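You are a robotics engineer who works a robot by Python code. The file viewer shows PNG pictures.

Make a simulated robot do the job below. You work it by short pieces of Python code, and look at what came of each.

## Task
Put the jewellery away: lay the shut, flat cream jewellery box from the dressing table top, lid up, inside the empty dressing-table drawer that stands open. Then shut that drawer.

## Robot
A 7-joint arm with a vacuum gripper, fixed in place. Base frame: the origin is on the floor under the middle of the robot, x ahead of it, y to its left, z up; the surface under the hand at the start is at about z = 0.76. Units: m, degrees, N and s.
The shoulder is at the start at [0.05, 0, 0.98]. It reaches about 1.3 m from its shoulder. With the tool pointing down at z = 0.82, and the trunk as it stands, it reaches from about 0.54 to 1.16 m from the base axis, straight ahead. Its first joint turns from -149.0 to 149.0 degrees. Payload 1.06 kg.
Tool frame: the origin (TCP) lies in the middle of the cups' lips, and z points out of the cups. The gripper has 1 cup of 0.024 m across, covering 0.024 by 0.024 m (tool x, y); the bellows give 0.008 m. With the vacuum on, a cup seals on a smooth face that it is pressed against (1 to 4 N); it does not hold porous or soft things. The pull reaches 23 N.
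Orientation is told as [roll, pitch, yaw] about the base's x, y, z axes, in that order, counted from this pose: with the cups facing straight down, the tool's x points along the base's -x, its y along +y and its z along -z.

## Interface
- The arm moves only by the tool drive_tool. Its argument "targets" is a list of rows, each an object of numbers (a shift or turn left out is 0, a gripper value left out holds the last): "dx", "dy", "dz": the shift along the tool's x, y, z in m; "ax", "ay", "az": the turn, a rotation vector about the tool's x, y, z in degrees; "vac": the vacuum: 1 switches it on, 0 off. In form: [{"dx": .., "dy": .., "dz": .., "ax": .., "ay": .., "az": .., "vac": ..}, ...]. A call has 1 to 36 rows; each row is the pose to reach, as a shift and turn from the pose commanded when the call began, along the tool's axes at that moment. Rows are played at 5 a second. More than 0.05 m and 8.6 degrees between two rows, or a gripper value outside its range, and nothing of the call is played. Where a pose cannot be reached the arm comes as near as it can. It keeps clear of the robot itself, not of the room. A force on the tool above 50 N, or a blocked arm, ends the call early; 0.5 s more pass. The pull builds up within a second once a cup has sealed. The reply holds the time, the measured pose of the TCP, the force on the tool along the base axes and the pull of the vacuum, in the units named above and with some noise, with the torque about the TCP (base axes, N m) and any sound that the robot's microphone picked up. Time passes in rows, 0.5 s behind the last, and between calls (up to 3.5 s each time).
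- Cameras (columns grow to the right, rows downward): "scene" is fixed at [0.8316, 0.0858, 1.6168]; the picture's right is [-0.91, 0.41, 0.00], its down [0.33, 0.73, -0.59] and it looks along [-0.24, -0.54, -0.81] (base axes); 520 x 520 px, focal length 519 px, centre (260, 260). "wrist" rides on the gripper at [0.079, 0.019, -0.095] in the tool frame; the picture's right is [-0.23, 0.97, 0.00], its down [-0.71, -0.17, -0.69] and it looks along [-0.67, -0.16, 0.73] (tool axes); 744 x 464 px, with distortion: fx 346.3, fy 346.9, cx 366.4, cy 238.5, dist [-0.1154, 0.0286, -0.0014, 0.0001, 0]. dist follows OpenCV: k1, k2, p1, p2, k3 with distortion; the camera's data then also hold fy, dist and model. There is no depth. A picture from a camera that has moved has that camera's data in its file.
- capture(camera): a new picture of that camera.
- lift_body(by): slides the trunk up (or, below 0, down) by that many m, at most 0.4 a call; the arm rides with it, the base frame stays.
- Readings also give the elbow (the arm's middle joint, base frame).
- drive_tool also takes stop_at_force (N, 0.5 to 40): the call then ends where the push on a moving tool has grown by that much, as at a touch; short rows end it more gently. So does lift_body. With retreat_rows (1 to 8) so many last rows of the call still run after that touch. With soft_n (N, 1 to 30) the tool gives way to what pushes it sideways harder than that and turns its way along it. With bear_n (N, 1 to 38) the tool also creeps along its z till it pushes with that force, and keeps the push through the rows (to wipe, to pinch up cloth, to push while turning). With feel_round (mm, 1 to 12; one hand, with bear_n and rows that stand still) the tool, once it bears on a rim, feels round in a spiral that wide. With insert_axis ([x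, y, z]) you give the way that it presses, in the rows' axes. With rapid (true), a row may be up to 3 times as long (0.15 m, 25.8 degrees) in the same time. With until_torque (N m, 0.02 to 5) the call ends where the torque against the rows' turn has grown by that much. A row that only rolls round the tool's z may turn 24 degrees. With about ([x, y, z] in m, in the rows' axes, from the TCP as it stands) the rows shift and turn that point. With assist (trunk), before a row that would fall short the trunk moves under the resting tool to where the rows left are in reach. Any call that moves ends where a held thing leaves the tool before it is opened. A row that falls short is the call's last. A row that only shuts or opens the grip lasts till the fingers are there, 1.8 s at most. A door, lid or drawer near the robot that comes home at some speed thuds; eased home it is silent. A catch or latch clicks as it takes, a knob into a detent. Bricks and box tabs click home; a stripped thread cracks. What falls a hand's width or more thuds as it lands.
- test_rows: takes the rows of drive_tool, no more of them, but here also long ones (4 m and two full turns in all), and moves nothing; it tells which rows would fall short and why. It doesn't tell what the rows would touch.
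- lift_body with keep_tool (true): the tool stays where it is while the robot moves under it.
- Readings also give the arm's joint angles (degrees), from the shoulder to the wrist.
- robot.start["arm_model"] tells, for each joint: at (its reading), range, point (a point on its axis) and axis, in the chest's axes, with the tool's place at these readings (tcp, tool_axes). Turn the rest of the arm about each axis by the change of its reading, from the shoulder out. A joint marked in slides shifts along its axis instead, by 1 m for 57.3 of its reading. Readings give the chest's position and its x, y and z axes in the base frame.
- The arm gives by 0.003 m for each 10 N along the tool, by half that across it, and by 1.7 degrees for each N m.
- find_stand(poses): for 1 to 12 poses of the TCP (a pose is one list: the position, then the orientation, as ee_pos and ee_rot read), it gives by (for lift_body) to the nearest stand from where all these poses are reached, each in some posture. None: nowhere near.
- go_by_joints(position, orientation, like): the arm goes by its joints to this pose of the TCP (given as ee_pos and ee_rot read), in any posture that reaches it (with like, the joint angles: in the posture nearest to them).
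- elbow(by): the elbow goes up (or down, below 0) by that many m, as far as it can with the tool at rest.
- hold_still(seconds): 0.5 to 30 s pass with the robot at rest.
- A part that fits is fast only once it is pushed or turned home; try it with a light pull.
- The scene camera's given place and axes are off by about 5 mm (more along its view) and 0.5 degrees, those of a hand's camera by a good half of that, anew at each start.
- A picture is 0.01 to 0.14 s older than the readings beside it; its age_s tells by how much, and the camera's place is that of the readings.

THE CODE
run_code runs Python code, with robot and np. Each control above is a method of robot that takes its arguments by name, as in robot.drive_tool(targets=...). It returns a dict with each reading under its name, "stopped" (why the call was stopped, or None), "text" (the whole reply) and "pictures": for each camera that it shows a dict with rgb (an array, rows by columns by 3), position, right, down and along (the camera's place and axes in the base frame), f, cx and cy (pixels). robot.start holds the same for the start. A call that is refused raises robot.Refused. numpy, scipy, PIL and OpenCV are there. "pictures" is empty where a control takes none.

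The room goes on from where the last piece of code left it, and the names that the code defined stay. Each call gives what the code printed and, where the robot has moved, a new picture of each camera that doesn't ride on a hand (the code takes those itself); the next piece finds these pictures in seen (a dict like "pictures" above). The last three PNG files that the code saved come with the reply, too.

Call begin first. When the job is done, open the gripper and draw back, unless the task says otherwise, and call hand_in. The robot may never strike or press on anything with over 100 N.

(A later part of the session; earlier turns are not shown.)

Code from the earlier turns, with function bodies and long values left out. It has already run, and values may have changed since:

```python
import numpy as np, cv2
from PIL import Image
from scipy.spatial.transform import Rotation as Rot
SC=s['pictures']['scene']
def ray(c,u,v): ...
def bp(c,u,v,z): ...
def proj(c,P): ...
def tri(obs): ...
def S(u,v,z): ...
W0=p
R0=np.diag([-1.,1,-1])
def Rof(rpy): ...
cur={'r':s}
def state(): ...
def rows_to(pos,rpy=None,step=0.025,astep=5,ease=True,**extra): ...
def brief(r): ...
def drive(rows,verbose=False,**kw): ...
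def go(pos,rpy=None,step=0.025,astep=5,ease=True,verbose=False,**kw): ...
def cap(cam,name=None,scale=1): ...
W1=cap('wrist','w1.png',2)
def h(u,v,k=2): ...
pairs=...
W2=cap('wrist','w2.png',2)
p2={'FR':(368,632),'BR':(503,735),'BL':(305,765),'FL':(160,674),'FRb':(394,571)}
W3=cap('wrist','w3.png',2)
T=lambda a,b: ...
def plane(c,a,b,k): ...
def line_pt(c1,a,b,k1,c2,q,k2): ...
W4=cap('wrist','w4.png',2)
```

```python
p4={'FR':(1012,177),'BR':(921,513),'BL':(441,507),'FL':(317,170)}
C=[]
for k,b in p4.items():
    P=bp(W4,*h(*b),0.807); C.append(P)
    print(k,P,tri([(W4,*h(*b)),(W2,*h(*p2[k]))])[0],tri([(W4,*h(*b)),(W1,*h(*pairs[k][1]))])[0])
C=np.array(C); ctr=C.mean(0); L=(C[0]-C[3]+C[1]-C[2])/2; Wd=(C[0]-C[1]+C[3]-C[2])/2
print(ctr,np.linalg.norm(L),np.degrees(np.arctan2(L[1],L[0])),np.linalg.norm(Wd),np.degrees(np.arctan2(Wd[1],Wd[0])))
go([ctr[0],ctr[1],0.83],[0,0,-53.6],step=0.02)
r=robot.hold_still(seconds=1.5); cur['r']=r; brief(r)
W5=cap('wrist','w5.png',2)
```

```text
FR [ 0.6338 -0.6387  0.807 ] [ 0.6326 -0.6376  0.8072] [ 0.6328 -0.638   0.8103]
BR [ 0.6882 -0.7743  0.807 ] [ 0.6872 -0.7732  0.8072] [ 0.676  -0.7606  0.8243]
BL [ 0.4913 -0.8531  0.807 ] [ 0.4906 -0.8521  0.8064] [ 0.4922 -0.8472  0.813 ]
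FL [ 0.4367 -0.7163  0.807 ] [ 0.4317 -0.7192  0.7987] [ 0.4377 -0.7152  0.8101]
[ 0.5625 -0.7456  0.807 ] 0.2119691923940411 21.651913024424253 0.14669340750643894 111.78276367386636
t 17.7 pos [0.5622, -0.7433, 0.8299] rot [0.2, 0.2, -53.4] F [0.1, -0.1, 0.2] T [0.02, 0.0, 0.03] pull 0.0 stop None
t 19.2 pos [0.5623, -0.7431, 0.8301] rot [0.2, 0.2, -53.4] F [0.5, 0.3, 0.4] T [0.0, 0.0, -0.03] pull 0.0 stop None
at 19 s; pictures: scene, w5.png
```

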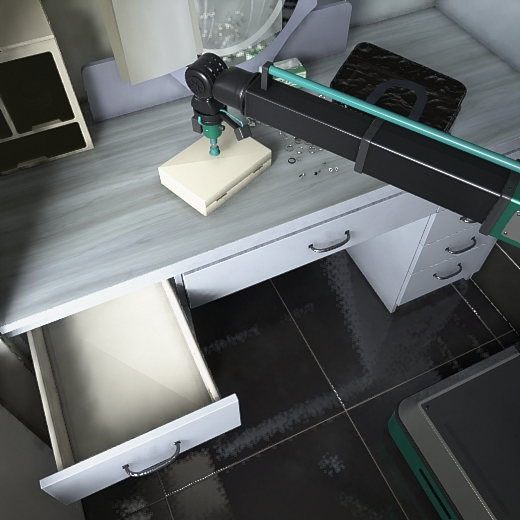

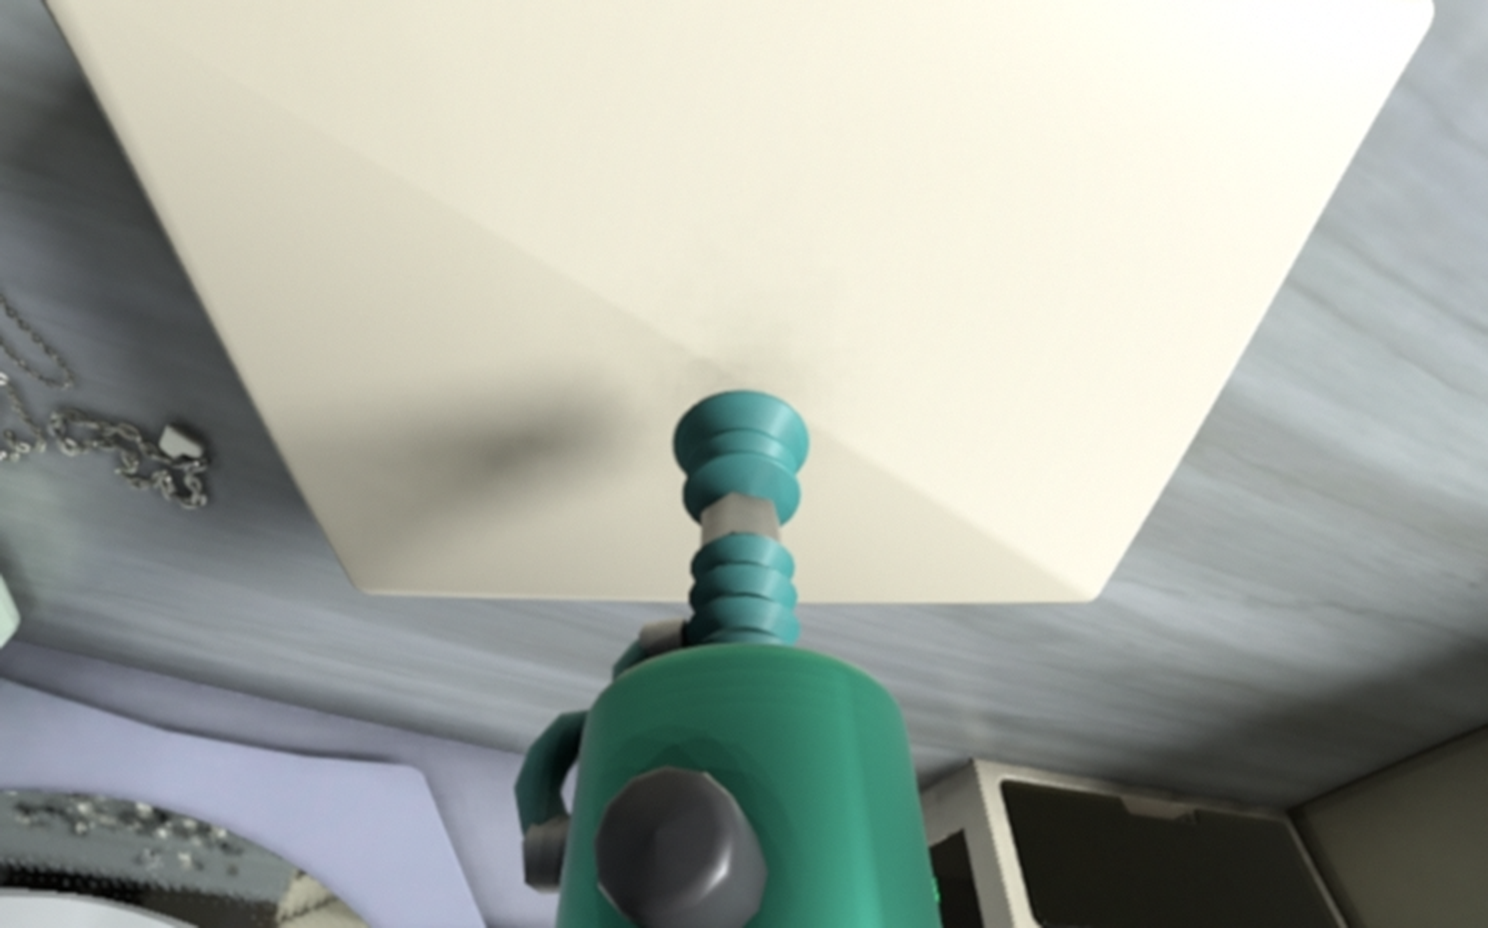

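```python
print(bp(W5,*h(1436,8),.807),bp(W5,*h(1095,602),.807),bp(W5,*h(359,593),.807))
go([0.5622,-0.7452,0.816],[0,0,-53.6],step=0.01)
rows=[dict(dz=0.001*i) for i in range(1,21)]
r=drive(rows,stop_at_force=3,verbose=True)
r=drive([dict(vac=1)]*6,verbose=True)
W6=cap('wrist','w6.png',2)
```

```text
[ 0.6341 -0.6378  0.807 ] [ 0.6897 -0.7753  0.807 ] [ 0.491  -0.8538  0.807 ]
t 20.2 pos [0.5618, -0.7473, 0.8169] rot [-0.3, 0.0, -53.9] F [-0.5, 0.2, -0.6] T [-0.01, 0.0, 0.06] pull 0.0 stop None
time: 23.2
ee_pos: [0.5615, -0.7485, 0.8059]
ee_rot: [-0.2, -0.1, -53.9]
wrist_force: [-0.5, 0.7, 1.5]
torque: [-0.03, 0.02, 0.0]
pull: 0.2
joint angles: [55.5, 91.2, 12.2, 12.2, -0.2, -91.2, -1.6]
elbow: [0.5075, -0.6647, 0.998]
joints allow a turn about the tool's z of: [170.0, -170.0]
trunk travel left (down, up): [-0.475, 0.235]
chest position: [0.0, -0.0007, 0.9798]
chest axes: [[1.0, 0.0, 0.0002], [0.0, 1.0, -0.0001], [-0.0002, 0.0001, 1.0]]
stopped in row 12: the force on the tool changed by as much as was asked; the commanded pose now lies on the row's line, as far along as the tool got
time: 25.0
ee_pos: [0.5619, -0.7487, 0.8058]
ee_rot: [-0.1, -0.2, -53.9]
wrist_force: [0.4, -0.9, 0.1]
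mean force: [-0.59, 0.17, 0.76]
torque: [-0.05, -0.13, -0.01]
pull: 22.9
joint angles: [55.5, 91.3, 12.2, 12.2, -0.1, -91.0, -1.6]
elbow: [0.5068, -0.6641, 0.999]
joints allow a turn about the tool's z of: [170.0, -170.0]
trunk travel left (down, up): [-0.475, 0.235]
chest position: [0.0001, -0.0008, 0.9798]
chest axes: [[1.0, 0.0, 0.0001], [0.0, 1.0, 0.0], [-0.0001, 0.0, 1.0]]
at 25 s; pictures: scene, w6.png
```

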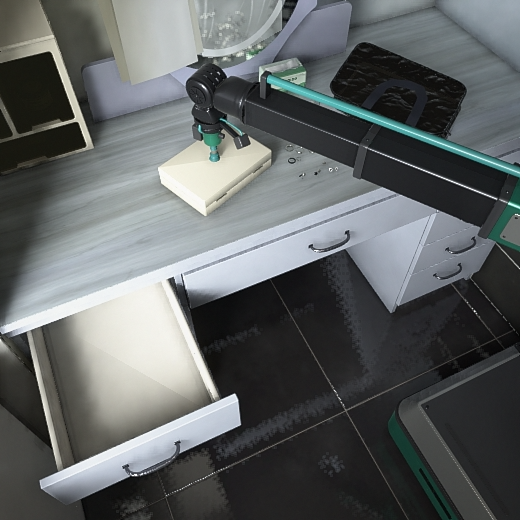

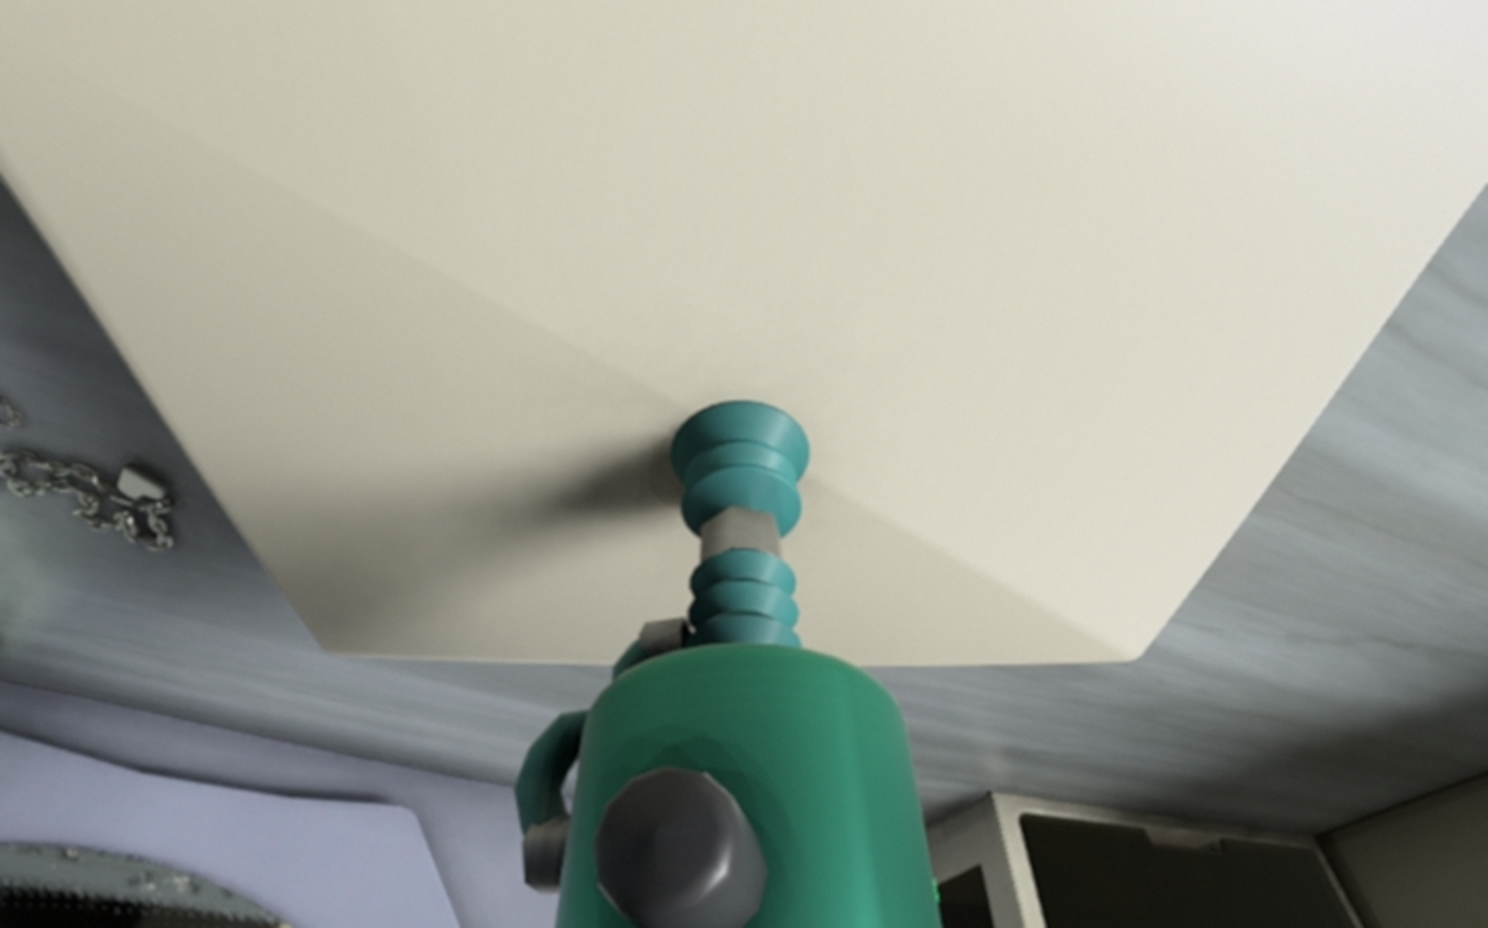

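```python
rows=[dict(dz=-0.0015*i) for i in range(1,15)]+[dict(dz=-0.021)]*5
r=drive(rows,verbose=True)
c=cap('scene'); Image.fromarray(c['rgb'][90:240,140:300]).resize((1120,1050),Image.LANCZOS).save('c.png')
W7=cap('wrist','w7.png',1)
```

```text
time: 28.9
ee_pos: [0.5634, -0.7473, 0.8265]
ee_rot: [-0.1, -0.2, -53.8]
wrist_force: [0.1, -0.8, -3.0]
mean force: [-0.18, -0.25, -2.88]
torque: [-0.01, -0.01, -0.03]
pull: 23.3
joint angles: [55.5, 92.6, 12.2, 12.2, -0.1, -92.4, -1.7]
elbow: [0.5047, -0.6649, 1.0161]
joints allow a turn about the tool's z of: [170.0, -170.0]
trunk travel left (down, up): [-0.475, 0.235]
chest position: [0.0003, -0.001, 0.9798]
chest axes: [[1.0, 0.0, -0.0001], [0.0, 1.0, 0.0002], [0.0001, -0.0002, 1.0]]
at 29 s; pictures: scene, c.png, w7.png
```

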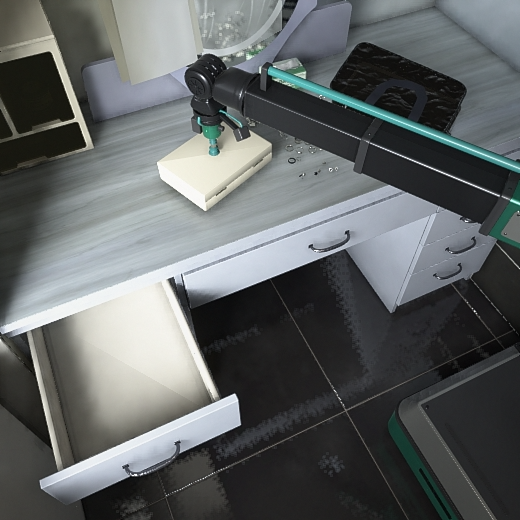

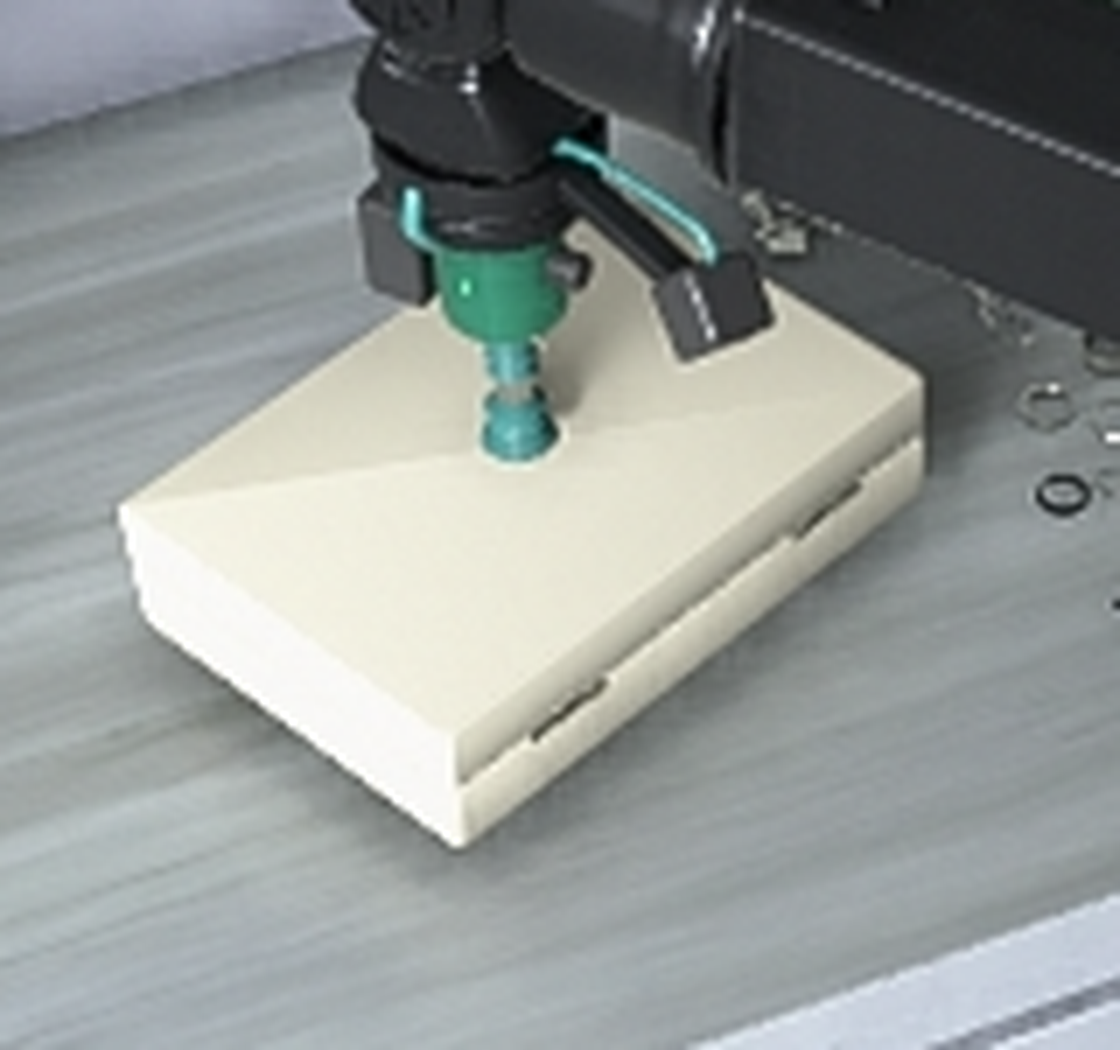

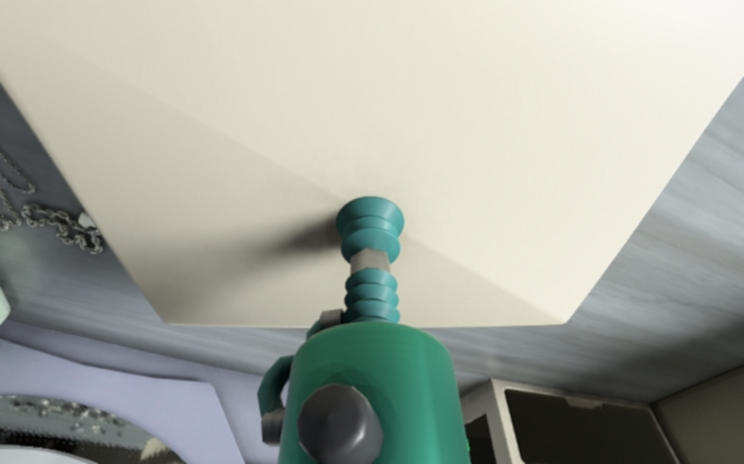

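```python
go([0.563,-0.747,0.875],[0,0,-53.9],step=0.01)
r=go([0.902,-0.405,0.875],[0,0,-75.6],step=0.021,astep=2)
r=robot.hold_still(seconds=1.0); cur['r']=r; print(r['text'])
W8=cap('wrist','w8.png',2)
c=cap('scene','s.png',3)
```

```text
t 30.8 pos [0.5627, -0.7482, 0.8763] rot [-0.1, -0.1, -53.8] F [-0.5, -0.1, -3.0] T [0.0, 0.01, -0.02] pull 22.5 stop None
t 38.1 pos [0.9008, -0.4044, 0.8749] rot [-0.1, 0.0, -75.5] F [-0.3, 0.8, -2.8] T [0.0, 0.03, 0.03] pull 23.1 stop None
time: 39.1
ee_pos: [0.9007, -0.4045, 0.8749]
ee_rot: [-0.1, 0.0, -75.5]
wrist_force: [-0.5, 0.2, -3.0]
mean force: [-0.16, 0.27, -3.4]
torque: [0.01, -0.02, -0.01]
pull: 22.8
joint angles: [25.4, 95.3, 13.4, 13.4, 0.0, -95.4, 50.1]
elbow: [0.8088, -0.3637, 1.0569]
trunk travel left (down, up): [-0.475, 0.235]
chest position: [0.0004, -0.0009, 0.9798]
chest axes: [[1.0, 0.0, -0.0002], [0.0, 1.0, 0.0001], [0.0002, -0.0001, 1.0]]
at 39 s; pictures: scene, w8.png, s.png
```

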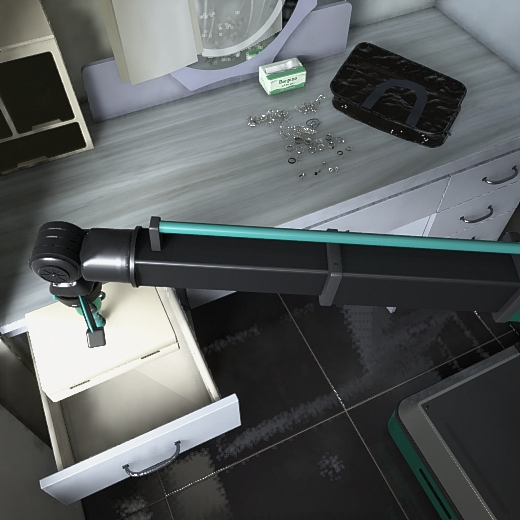

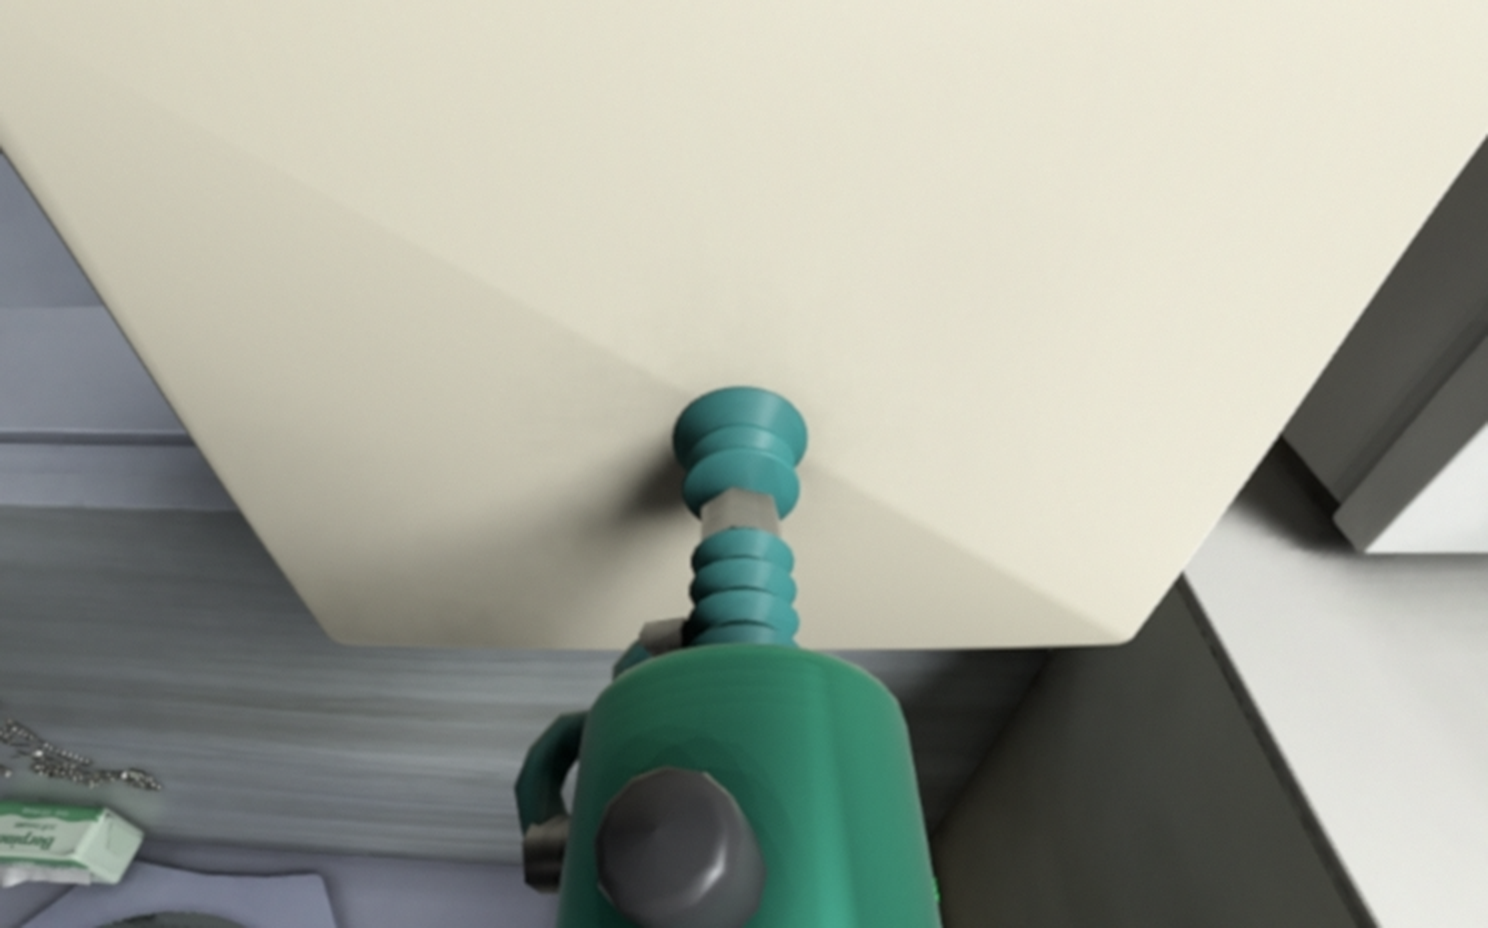

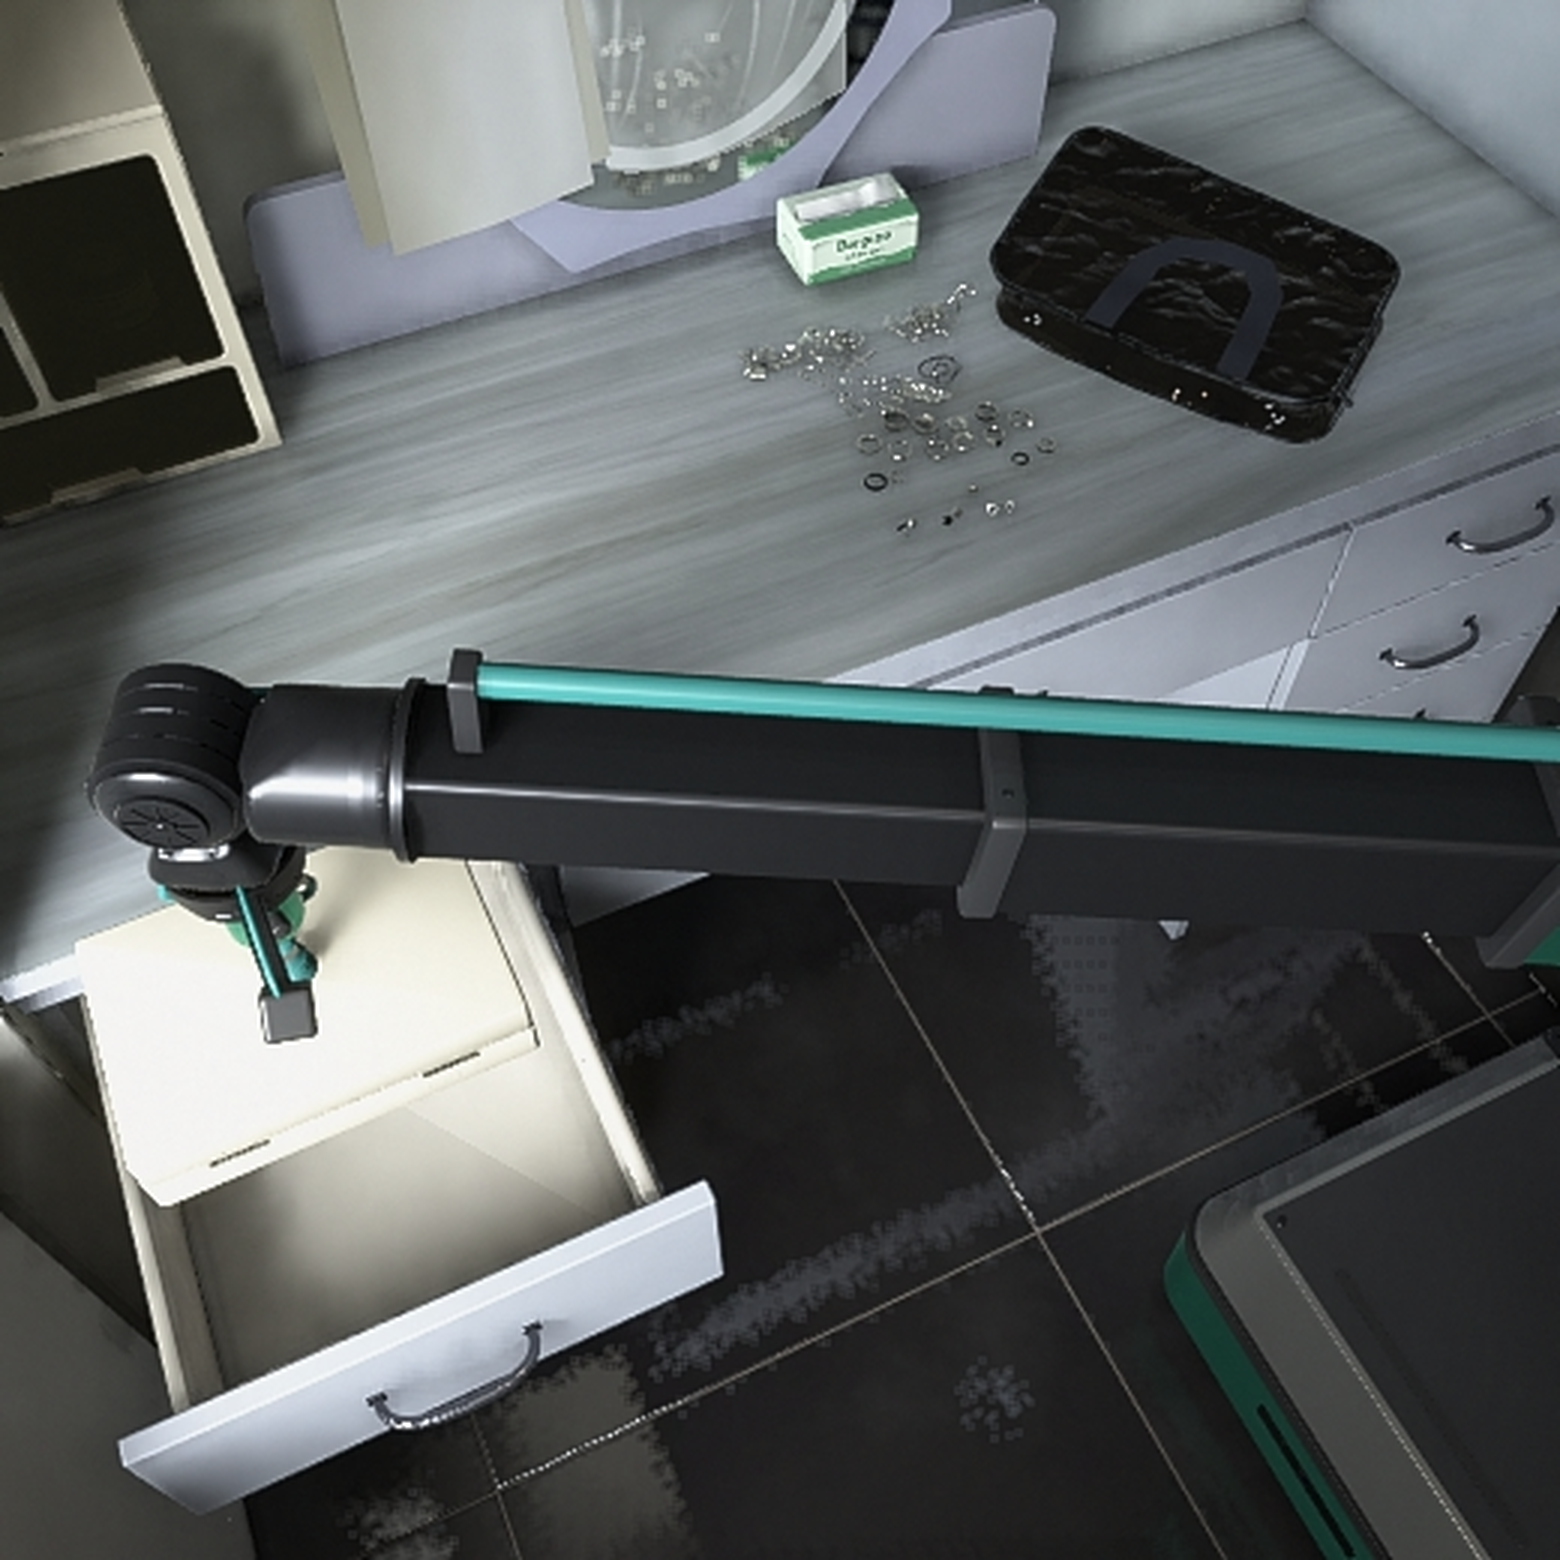

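```python
print(robot.test_rows(targets=[dict(dz=0.1),dict(dz=0.2),dict(dz=0.26)])['text'])
r=go([0.902,-0.408,0.765],[0,0,-75.6],step=0.005,ease=False,stop_at_force=4,verbose=True)
W9=cap('wrist','w9.png',2)
c=cap('scene'); Image.fromarray(c['rgb'][250:520,0:270]).resize((1080,1080),Image.LANCZOS).save('c.png')
```

```text
every row is in reach
time: 43.9
ee_pos: [0.9042, -0.4074, 0.7657]
ee_rot: [-0.1, 0.1, -75.5]
wrist_force: [-0.8, 0.4, -3.0]
torque: [-0.04, -0.02, 0.02]
pull: 22.6
joint angles: [25.5, 88.7, 13.4, 13.4, 0.0, -88.8, 50.0]
elbow: [0.8137, -0.3653, 0.9605]
joints allow a turn about the tool's z of: [120.0, -220.0]
trunk travel left (down, up): [-0.475, 0.235]
chest position: [0.0004, -0.0009, 0.9798]
chest axes: [[1.0, 0.0, -0.0003], [0.0, 1.0, 0.0001], [0.0003, -0.0001, 1.0]]
at 44 s; pictures: scene, w9.png, c.png
```

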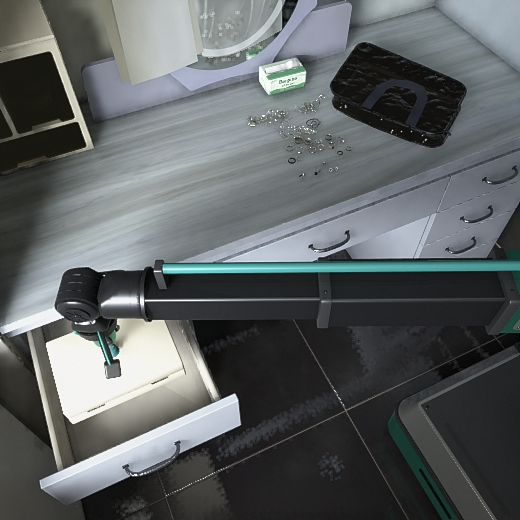

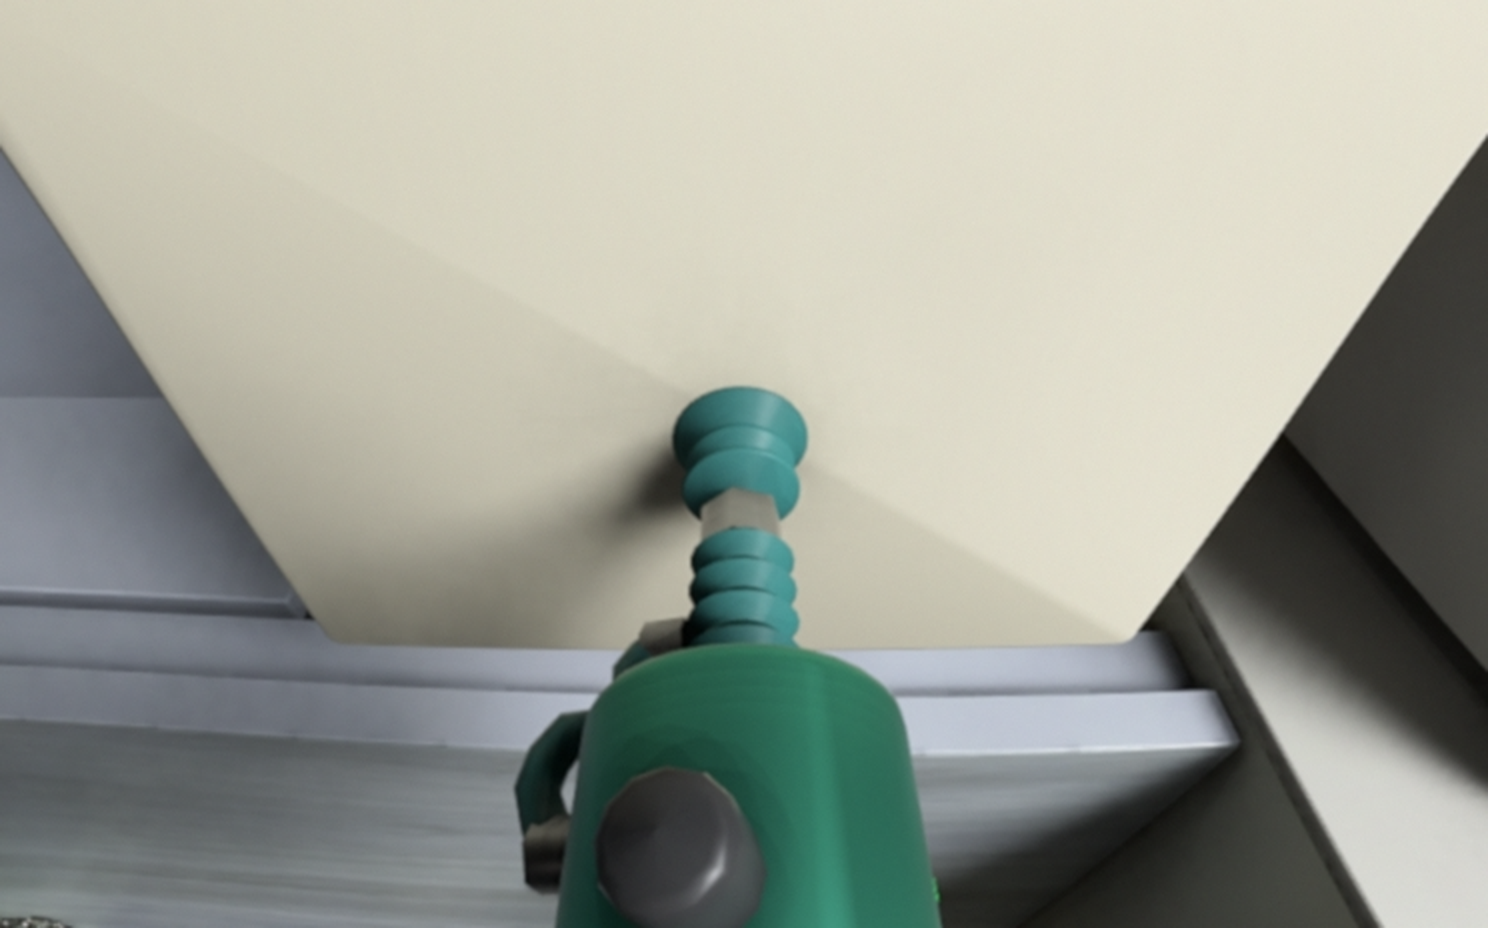

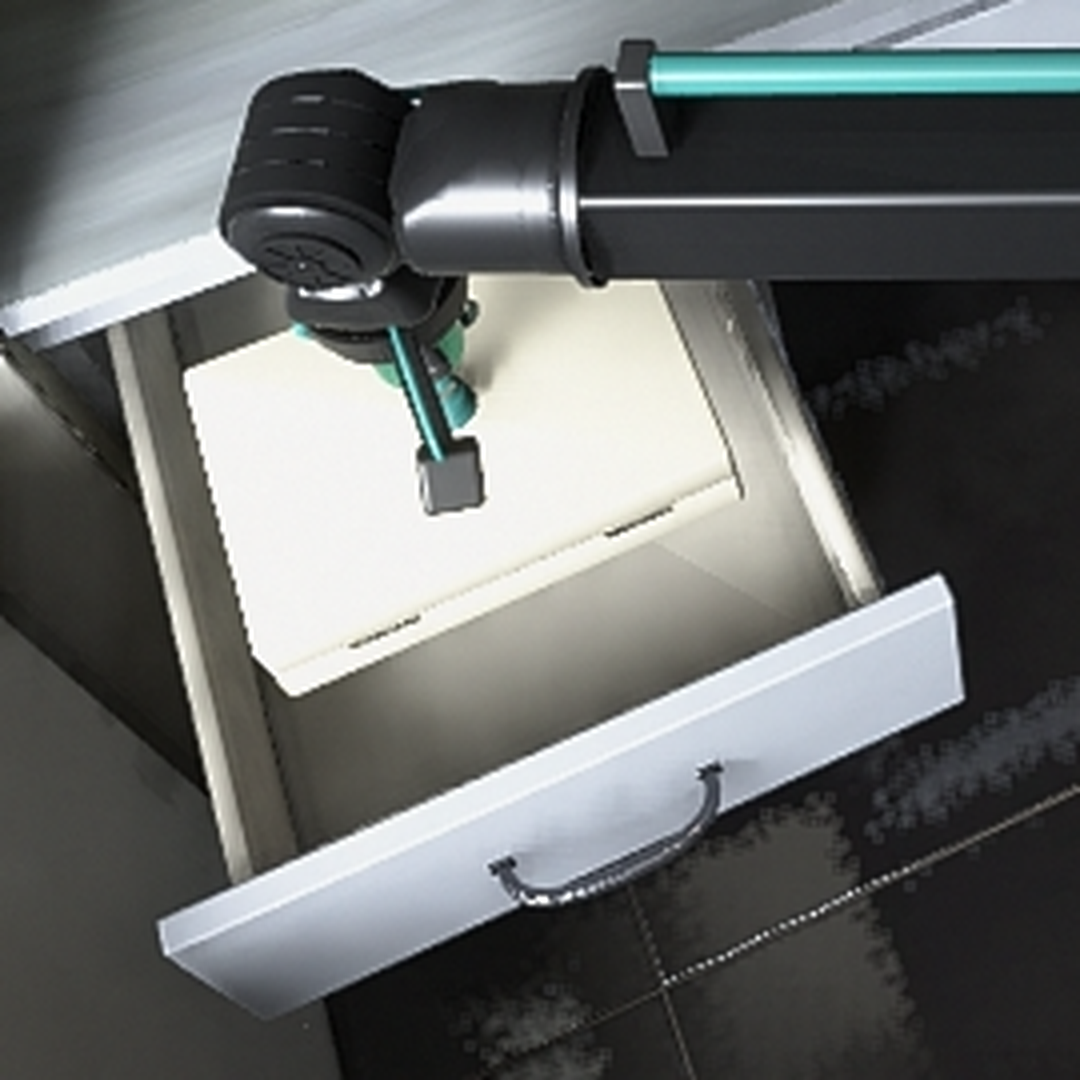

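```python
r=go([0.903,-0.410,0.68],[0,0,-75.6],step=0.004,ease=False,stop_at_force=3.5)
if not r['stopped']:
    r=drive([dict(dz=0.002*i) for i in range(1,36)],stop_at_force=3.5,verbose=True)
r=robot.hold_still(seconds=1.0); cur['r']=r; print(r['text'])
W9=cap('wrist','w9.png',2)
c=cap('scene'); Image.fromarray(c['rgb'][250:520,0:270]).resize((1080,1080),Image.LANCZOS).save('c.png')
```

```text
t 48.7 pos [0.9032, -0.4106, 0.6806] rot [0.3, -0.4, -76.0] F [0.0, 0.6, -3.8] T [0.0, 0.0, 0.03] pull 22.9 stop None
time: 54.1
ee_pos: [0.9029, -0.4102, 0.6366]
ee_rot: [0.3, -0.4, -76.0]
wrist_force: [0.8, 0.2, -2.3]
torque: [-0.04, -0.03, -0.01]
pull: 22.7
joint angles: [25.7, 80.9, 13.7, 13.7, 0.0, -80.5, 50.3]
elbow: [0.8151, -0.3684, 0.8423]
joints allow a turn about the tool's z of: [120.0, -220.0]
trunk travel left (down, up): [-0.475, 0.235]
chest position: [0.0003, -0.0008, 0.9798]
chest axes: [[1.0, 0.0, -0.0001], [0.0, 1.0, 0.0], [0.0001, 0.0, 1.0]]
stopped in row 25: the force on the tool changed by as much as was asked; the commanded pose now lies on the row's line, as far along as the tool got
time: 55.1
ee_pos: [0.9029, -0.4102, 0.6367]
ee_rot: [0.3, -0.4, -76.0]
wrist_force: [1.1, 0.8, -2.5]
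mean force: [0.08, 0.32, -2.02]
torque: [-0.05, 0.0, 0.03]
pull: 22.6
joint angles: [25.7, 80.9, 13.7, 13.7, 0.0, -80.5, 50.3]
elbow: [0.8151, -0.3684, 0.8423]
trunk travel left (down, up): [-0.475, 0.235]
chest position: [0.0003, -0.0008, 0.9798]
chest axes: [[1.0, 0.0, -0.0001], [0.0, 1.0, 0.0], [0.0001, 0.0, 1.0]]
at 55 s; pictures: scene, w9.png, c.png
```

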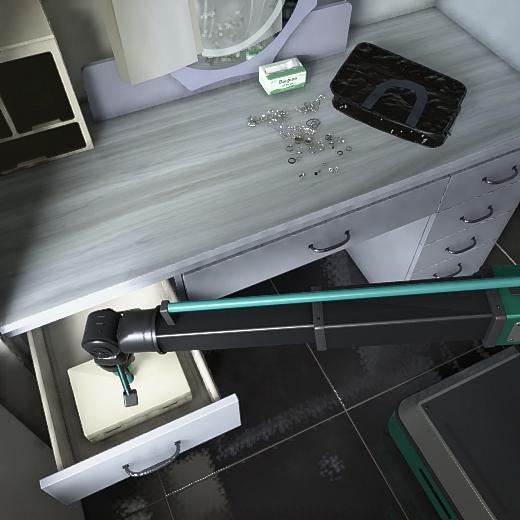

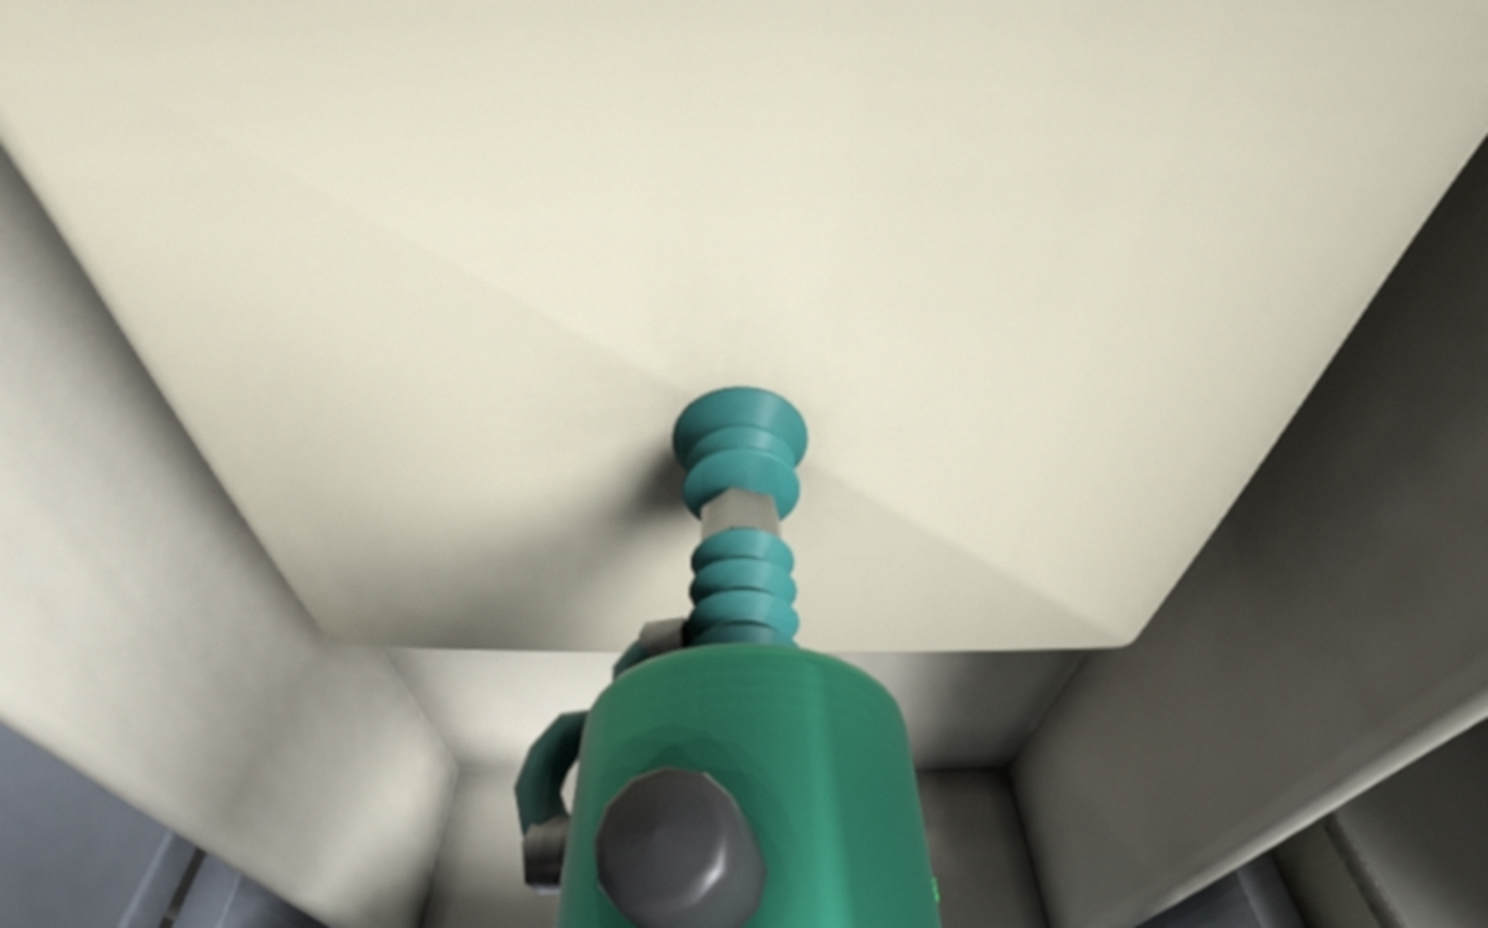

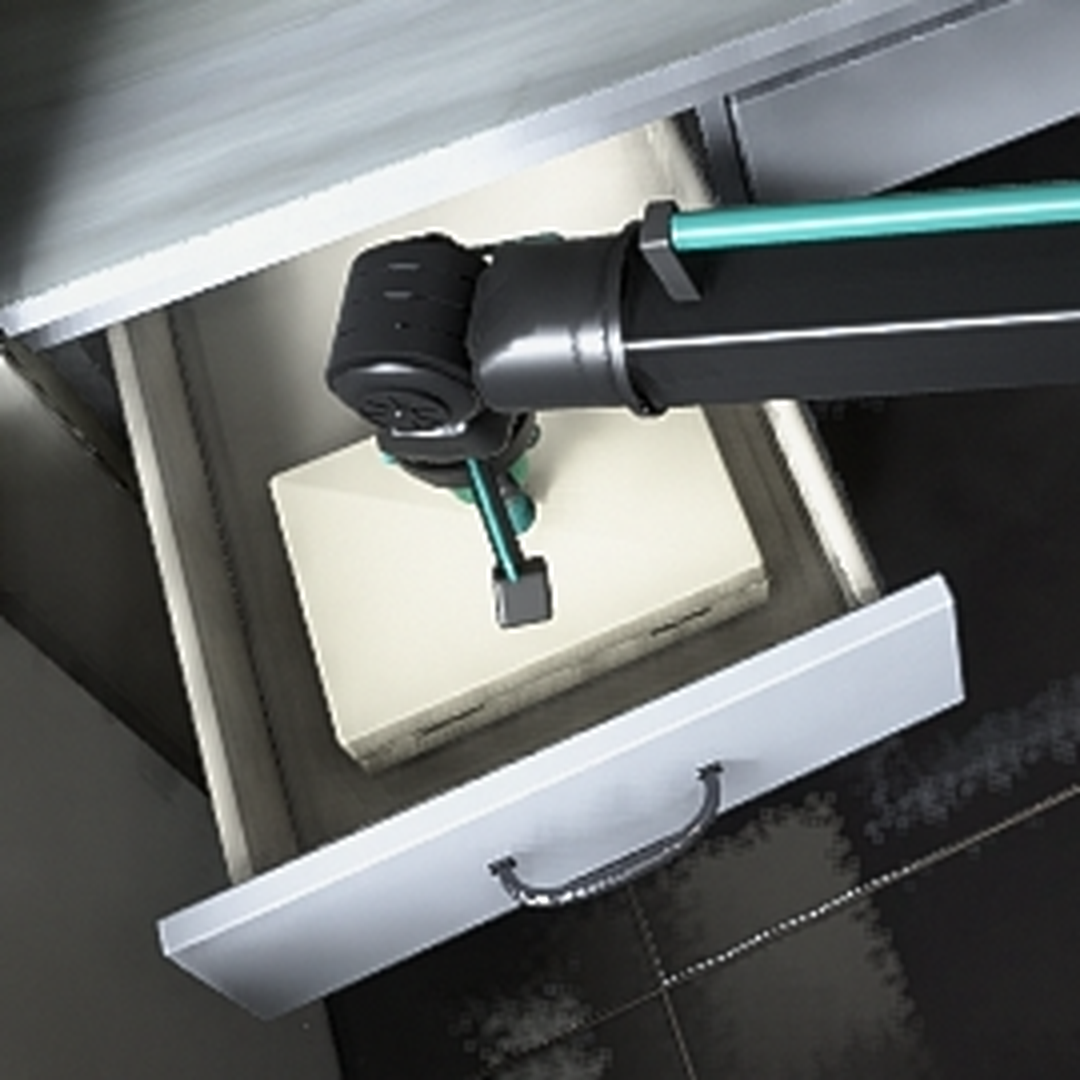

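```python
r=drive([dict(dz=0.001),dict(dz=0.002)]+[dict(dz=0.0025)]*6,verbose=True)
```

```text
time: 56.9
ee_pos: [0.903, -0.4101, 0.6362]
ee_rot: [0.3, -0.4, -76.0]
wrist_force: [-1.2, -2.4, 3.6]
mean force: [-0.21, -1.58, 2.1]
torque: [-0.08, -0.01, 0.04]
pull: 23.0
joint angles: [25.7, 80.9, 13.7, 13.7, 0.0, -80.4, 50.3]
elbow: [0.8131, -0.3675, 0.8463]
joints allow a turn about the tool's z of: [120.0, -220.0]
trunk travel left (down, up): [-0.475, 0.235]
chest position: [0.0, -0.0008, 0.9798]
chest axes: [[1.0, 0.0, 0.0003], [0.0, 1.0, 0.0], [-0.0003, 0.0, 1.0]]
at 57 s; pictures: scene
```

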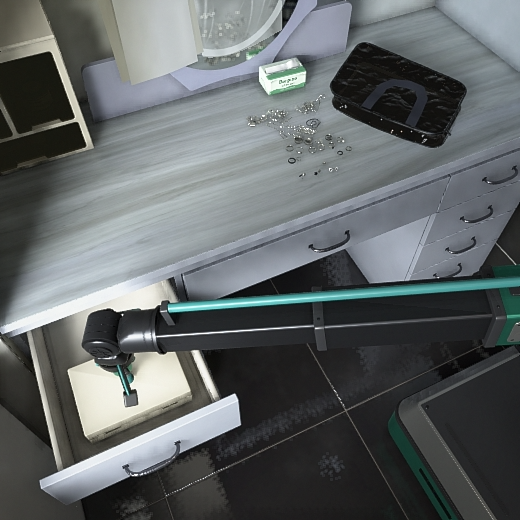

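```python
r=drive([dict(vac=0)]*8)
if r['pull']<1:
    r=drive([dict(dz=-0.002*i) for i in range(1,11)]+[dict(dz=-0.02)]*3,verbose=True)
    r=go([0.90,-0.40,0.86],[0,0,-76],step=0.025)
W10=cap('wrist','w10.png',2)
```

```text
t 59.1 pos [0.9029, -0.4098, 0.633] rot [-0.2, 0.1, -76.1] F [-0.4, -0.5, 0.6] T [0.0, 0.02, -0.02] pull 0.1 stop None
time: 61.8
ee_pos: [0.9026, -0.4112, 0.6546]
ee_rot: [-0.2, 0.1, -76.1]
wrist_force: [0.3, -0.7, 0.1]
mean force: [0.22, 0.13, 0.12]
torque: [0.01, 0.02, 0.03]
pull: 0.0
joint angles: [25.7, 82.0, 13.6, 13.6, -0.1, -82.1, 50.3]
elbow: [0.8147, -0.367, 0.8619]
joints allow a turn about the tool's z of: [120.0, -220.0]
trunk travel left (down, up): [-0.475, 0.235]
chest position: [0.0002, -0.0008, 0.9798]
chest axes: [[1.0, 0.0, 0.0], [0.0, 1.0, 0.0], [0.0, 0.0, 1.0]]
t 64.8 pos [0.8993, -0.3992, 0.8578] rot [0.3, -0.1, -75.7] F [-0.3, -0.2, 0.4] T [0.02, -0.02, -0.01] pull 0.0 stop None
at 65 s; pictures: scene, w10.png
```

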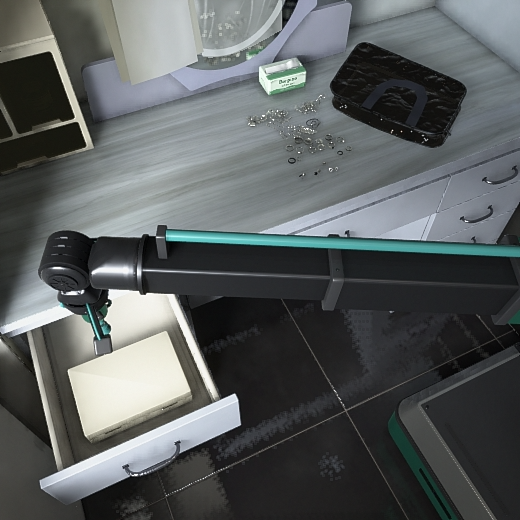

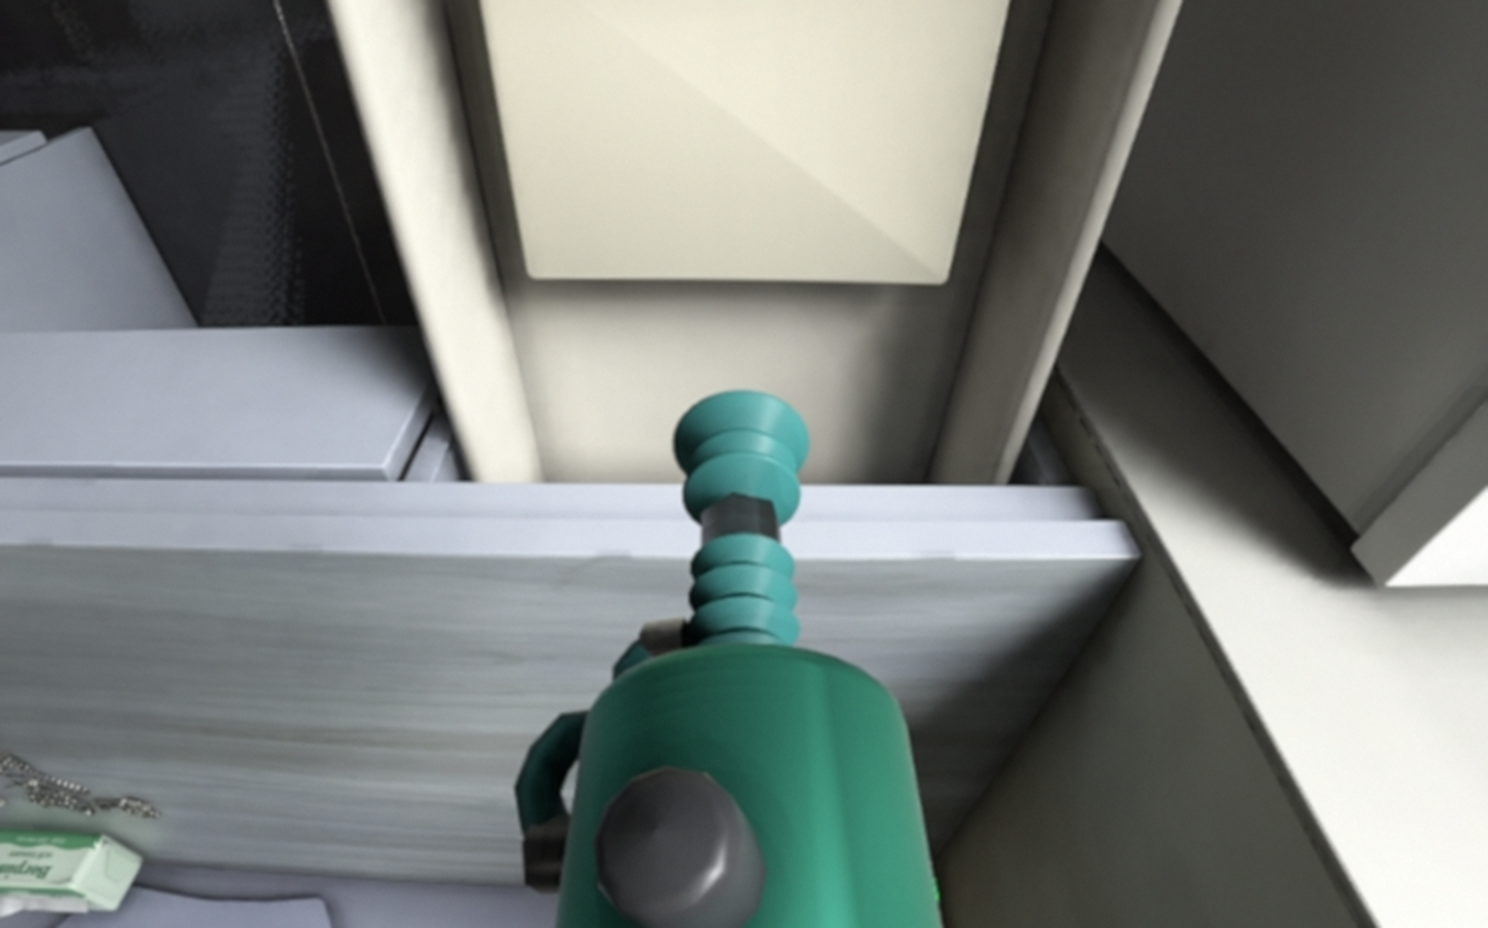

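```python
go([0.80,-0.12,0.86],[0,0,-20],step=0.04,astep=7)
def rpy_of(R): return Rot.from_matrix(R@R0.T).as_euler('xyz',degrees=True)
Rp=Rot.from_euler('x',-90,degrees=True).as_matrix()@Rof([0,0,103.5])
print(Rp, rpy_of(Rp))
def rel(pos,R):
    p0,Ra=state(); d=Ra.T@(np.array(pos)-p0); rv=Rot.from_matrix(Ra.T@R).as_rotvec(degrees=True)
    return dict(dx=float(d[0]),dy=float(d[1]),dz=float(d[2]),ax=float(rv[0]),ay=float(rv[1]),az=float(rv[2]))
rows=[rel([0.80,-0.12,0.86],Rof([0,0,103.5])),rel([0.80,-0.17,0.80],Rp),rel([0.80,-0.17,0.64],Rp),rel([0.80,-0.57,0.64],Rp)]
print(robot.test_rows(targets=rows)['text'])
W11=cap('wrist','w11.png',2)
```

```text
t 67.7 pos [0.7991, -0.1182, 0.8624] rot [0.3, -0.2, -20.1] F [0.0, -0.7, -0.5] T [0.0, -0.01, 0.0] pull 0.0 stop None
[[ 0.2334 -0.9724  0.    ]
 [-0.     -0.     -1.    ]
 [ 0.9724  0.2334 -0.    ]] [ 90.   76.5 180. ]
every row is in reach
at 68 s; pictures: scene, w11.png
```

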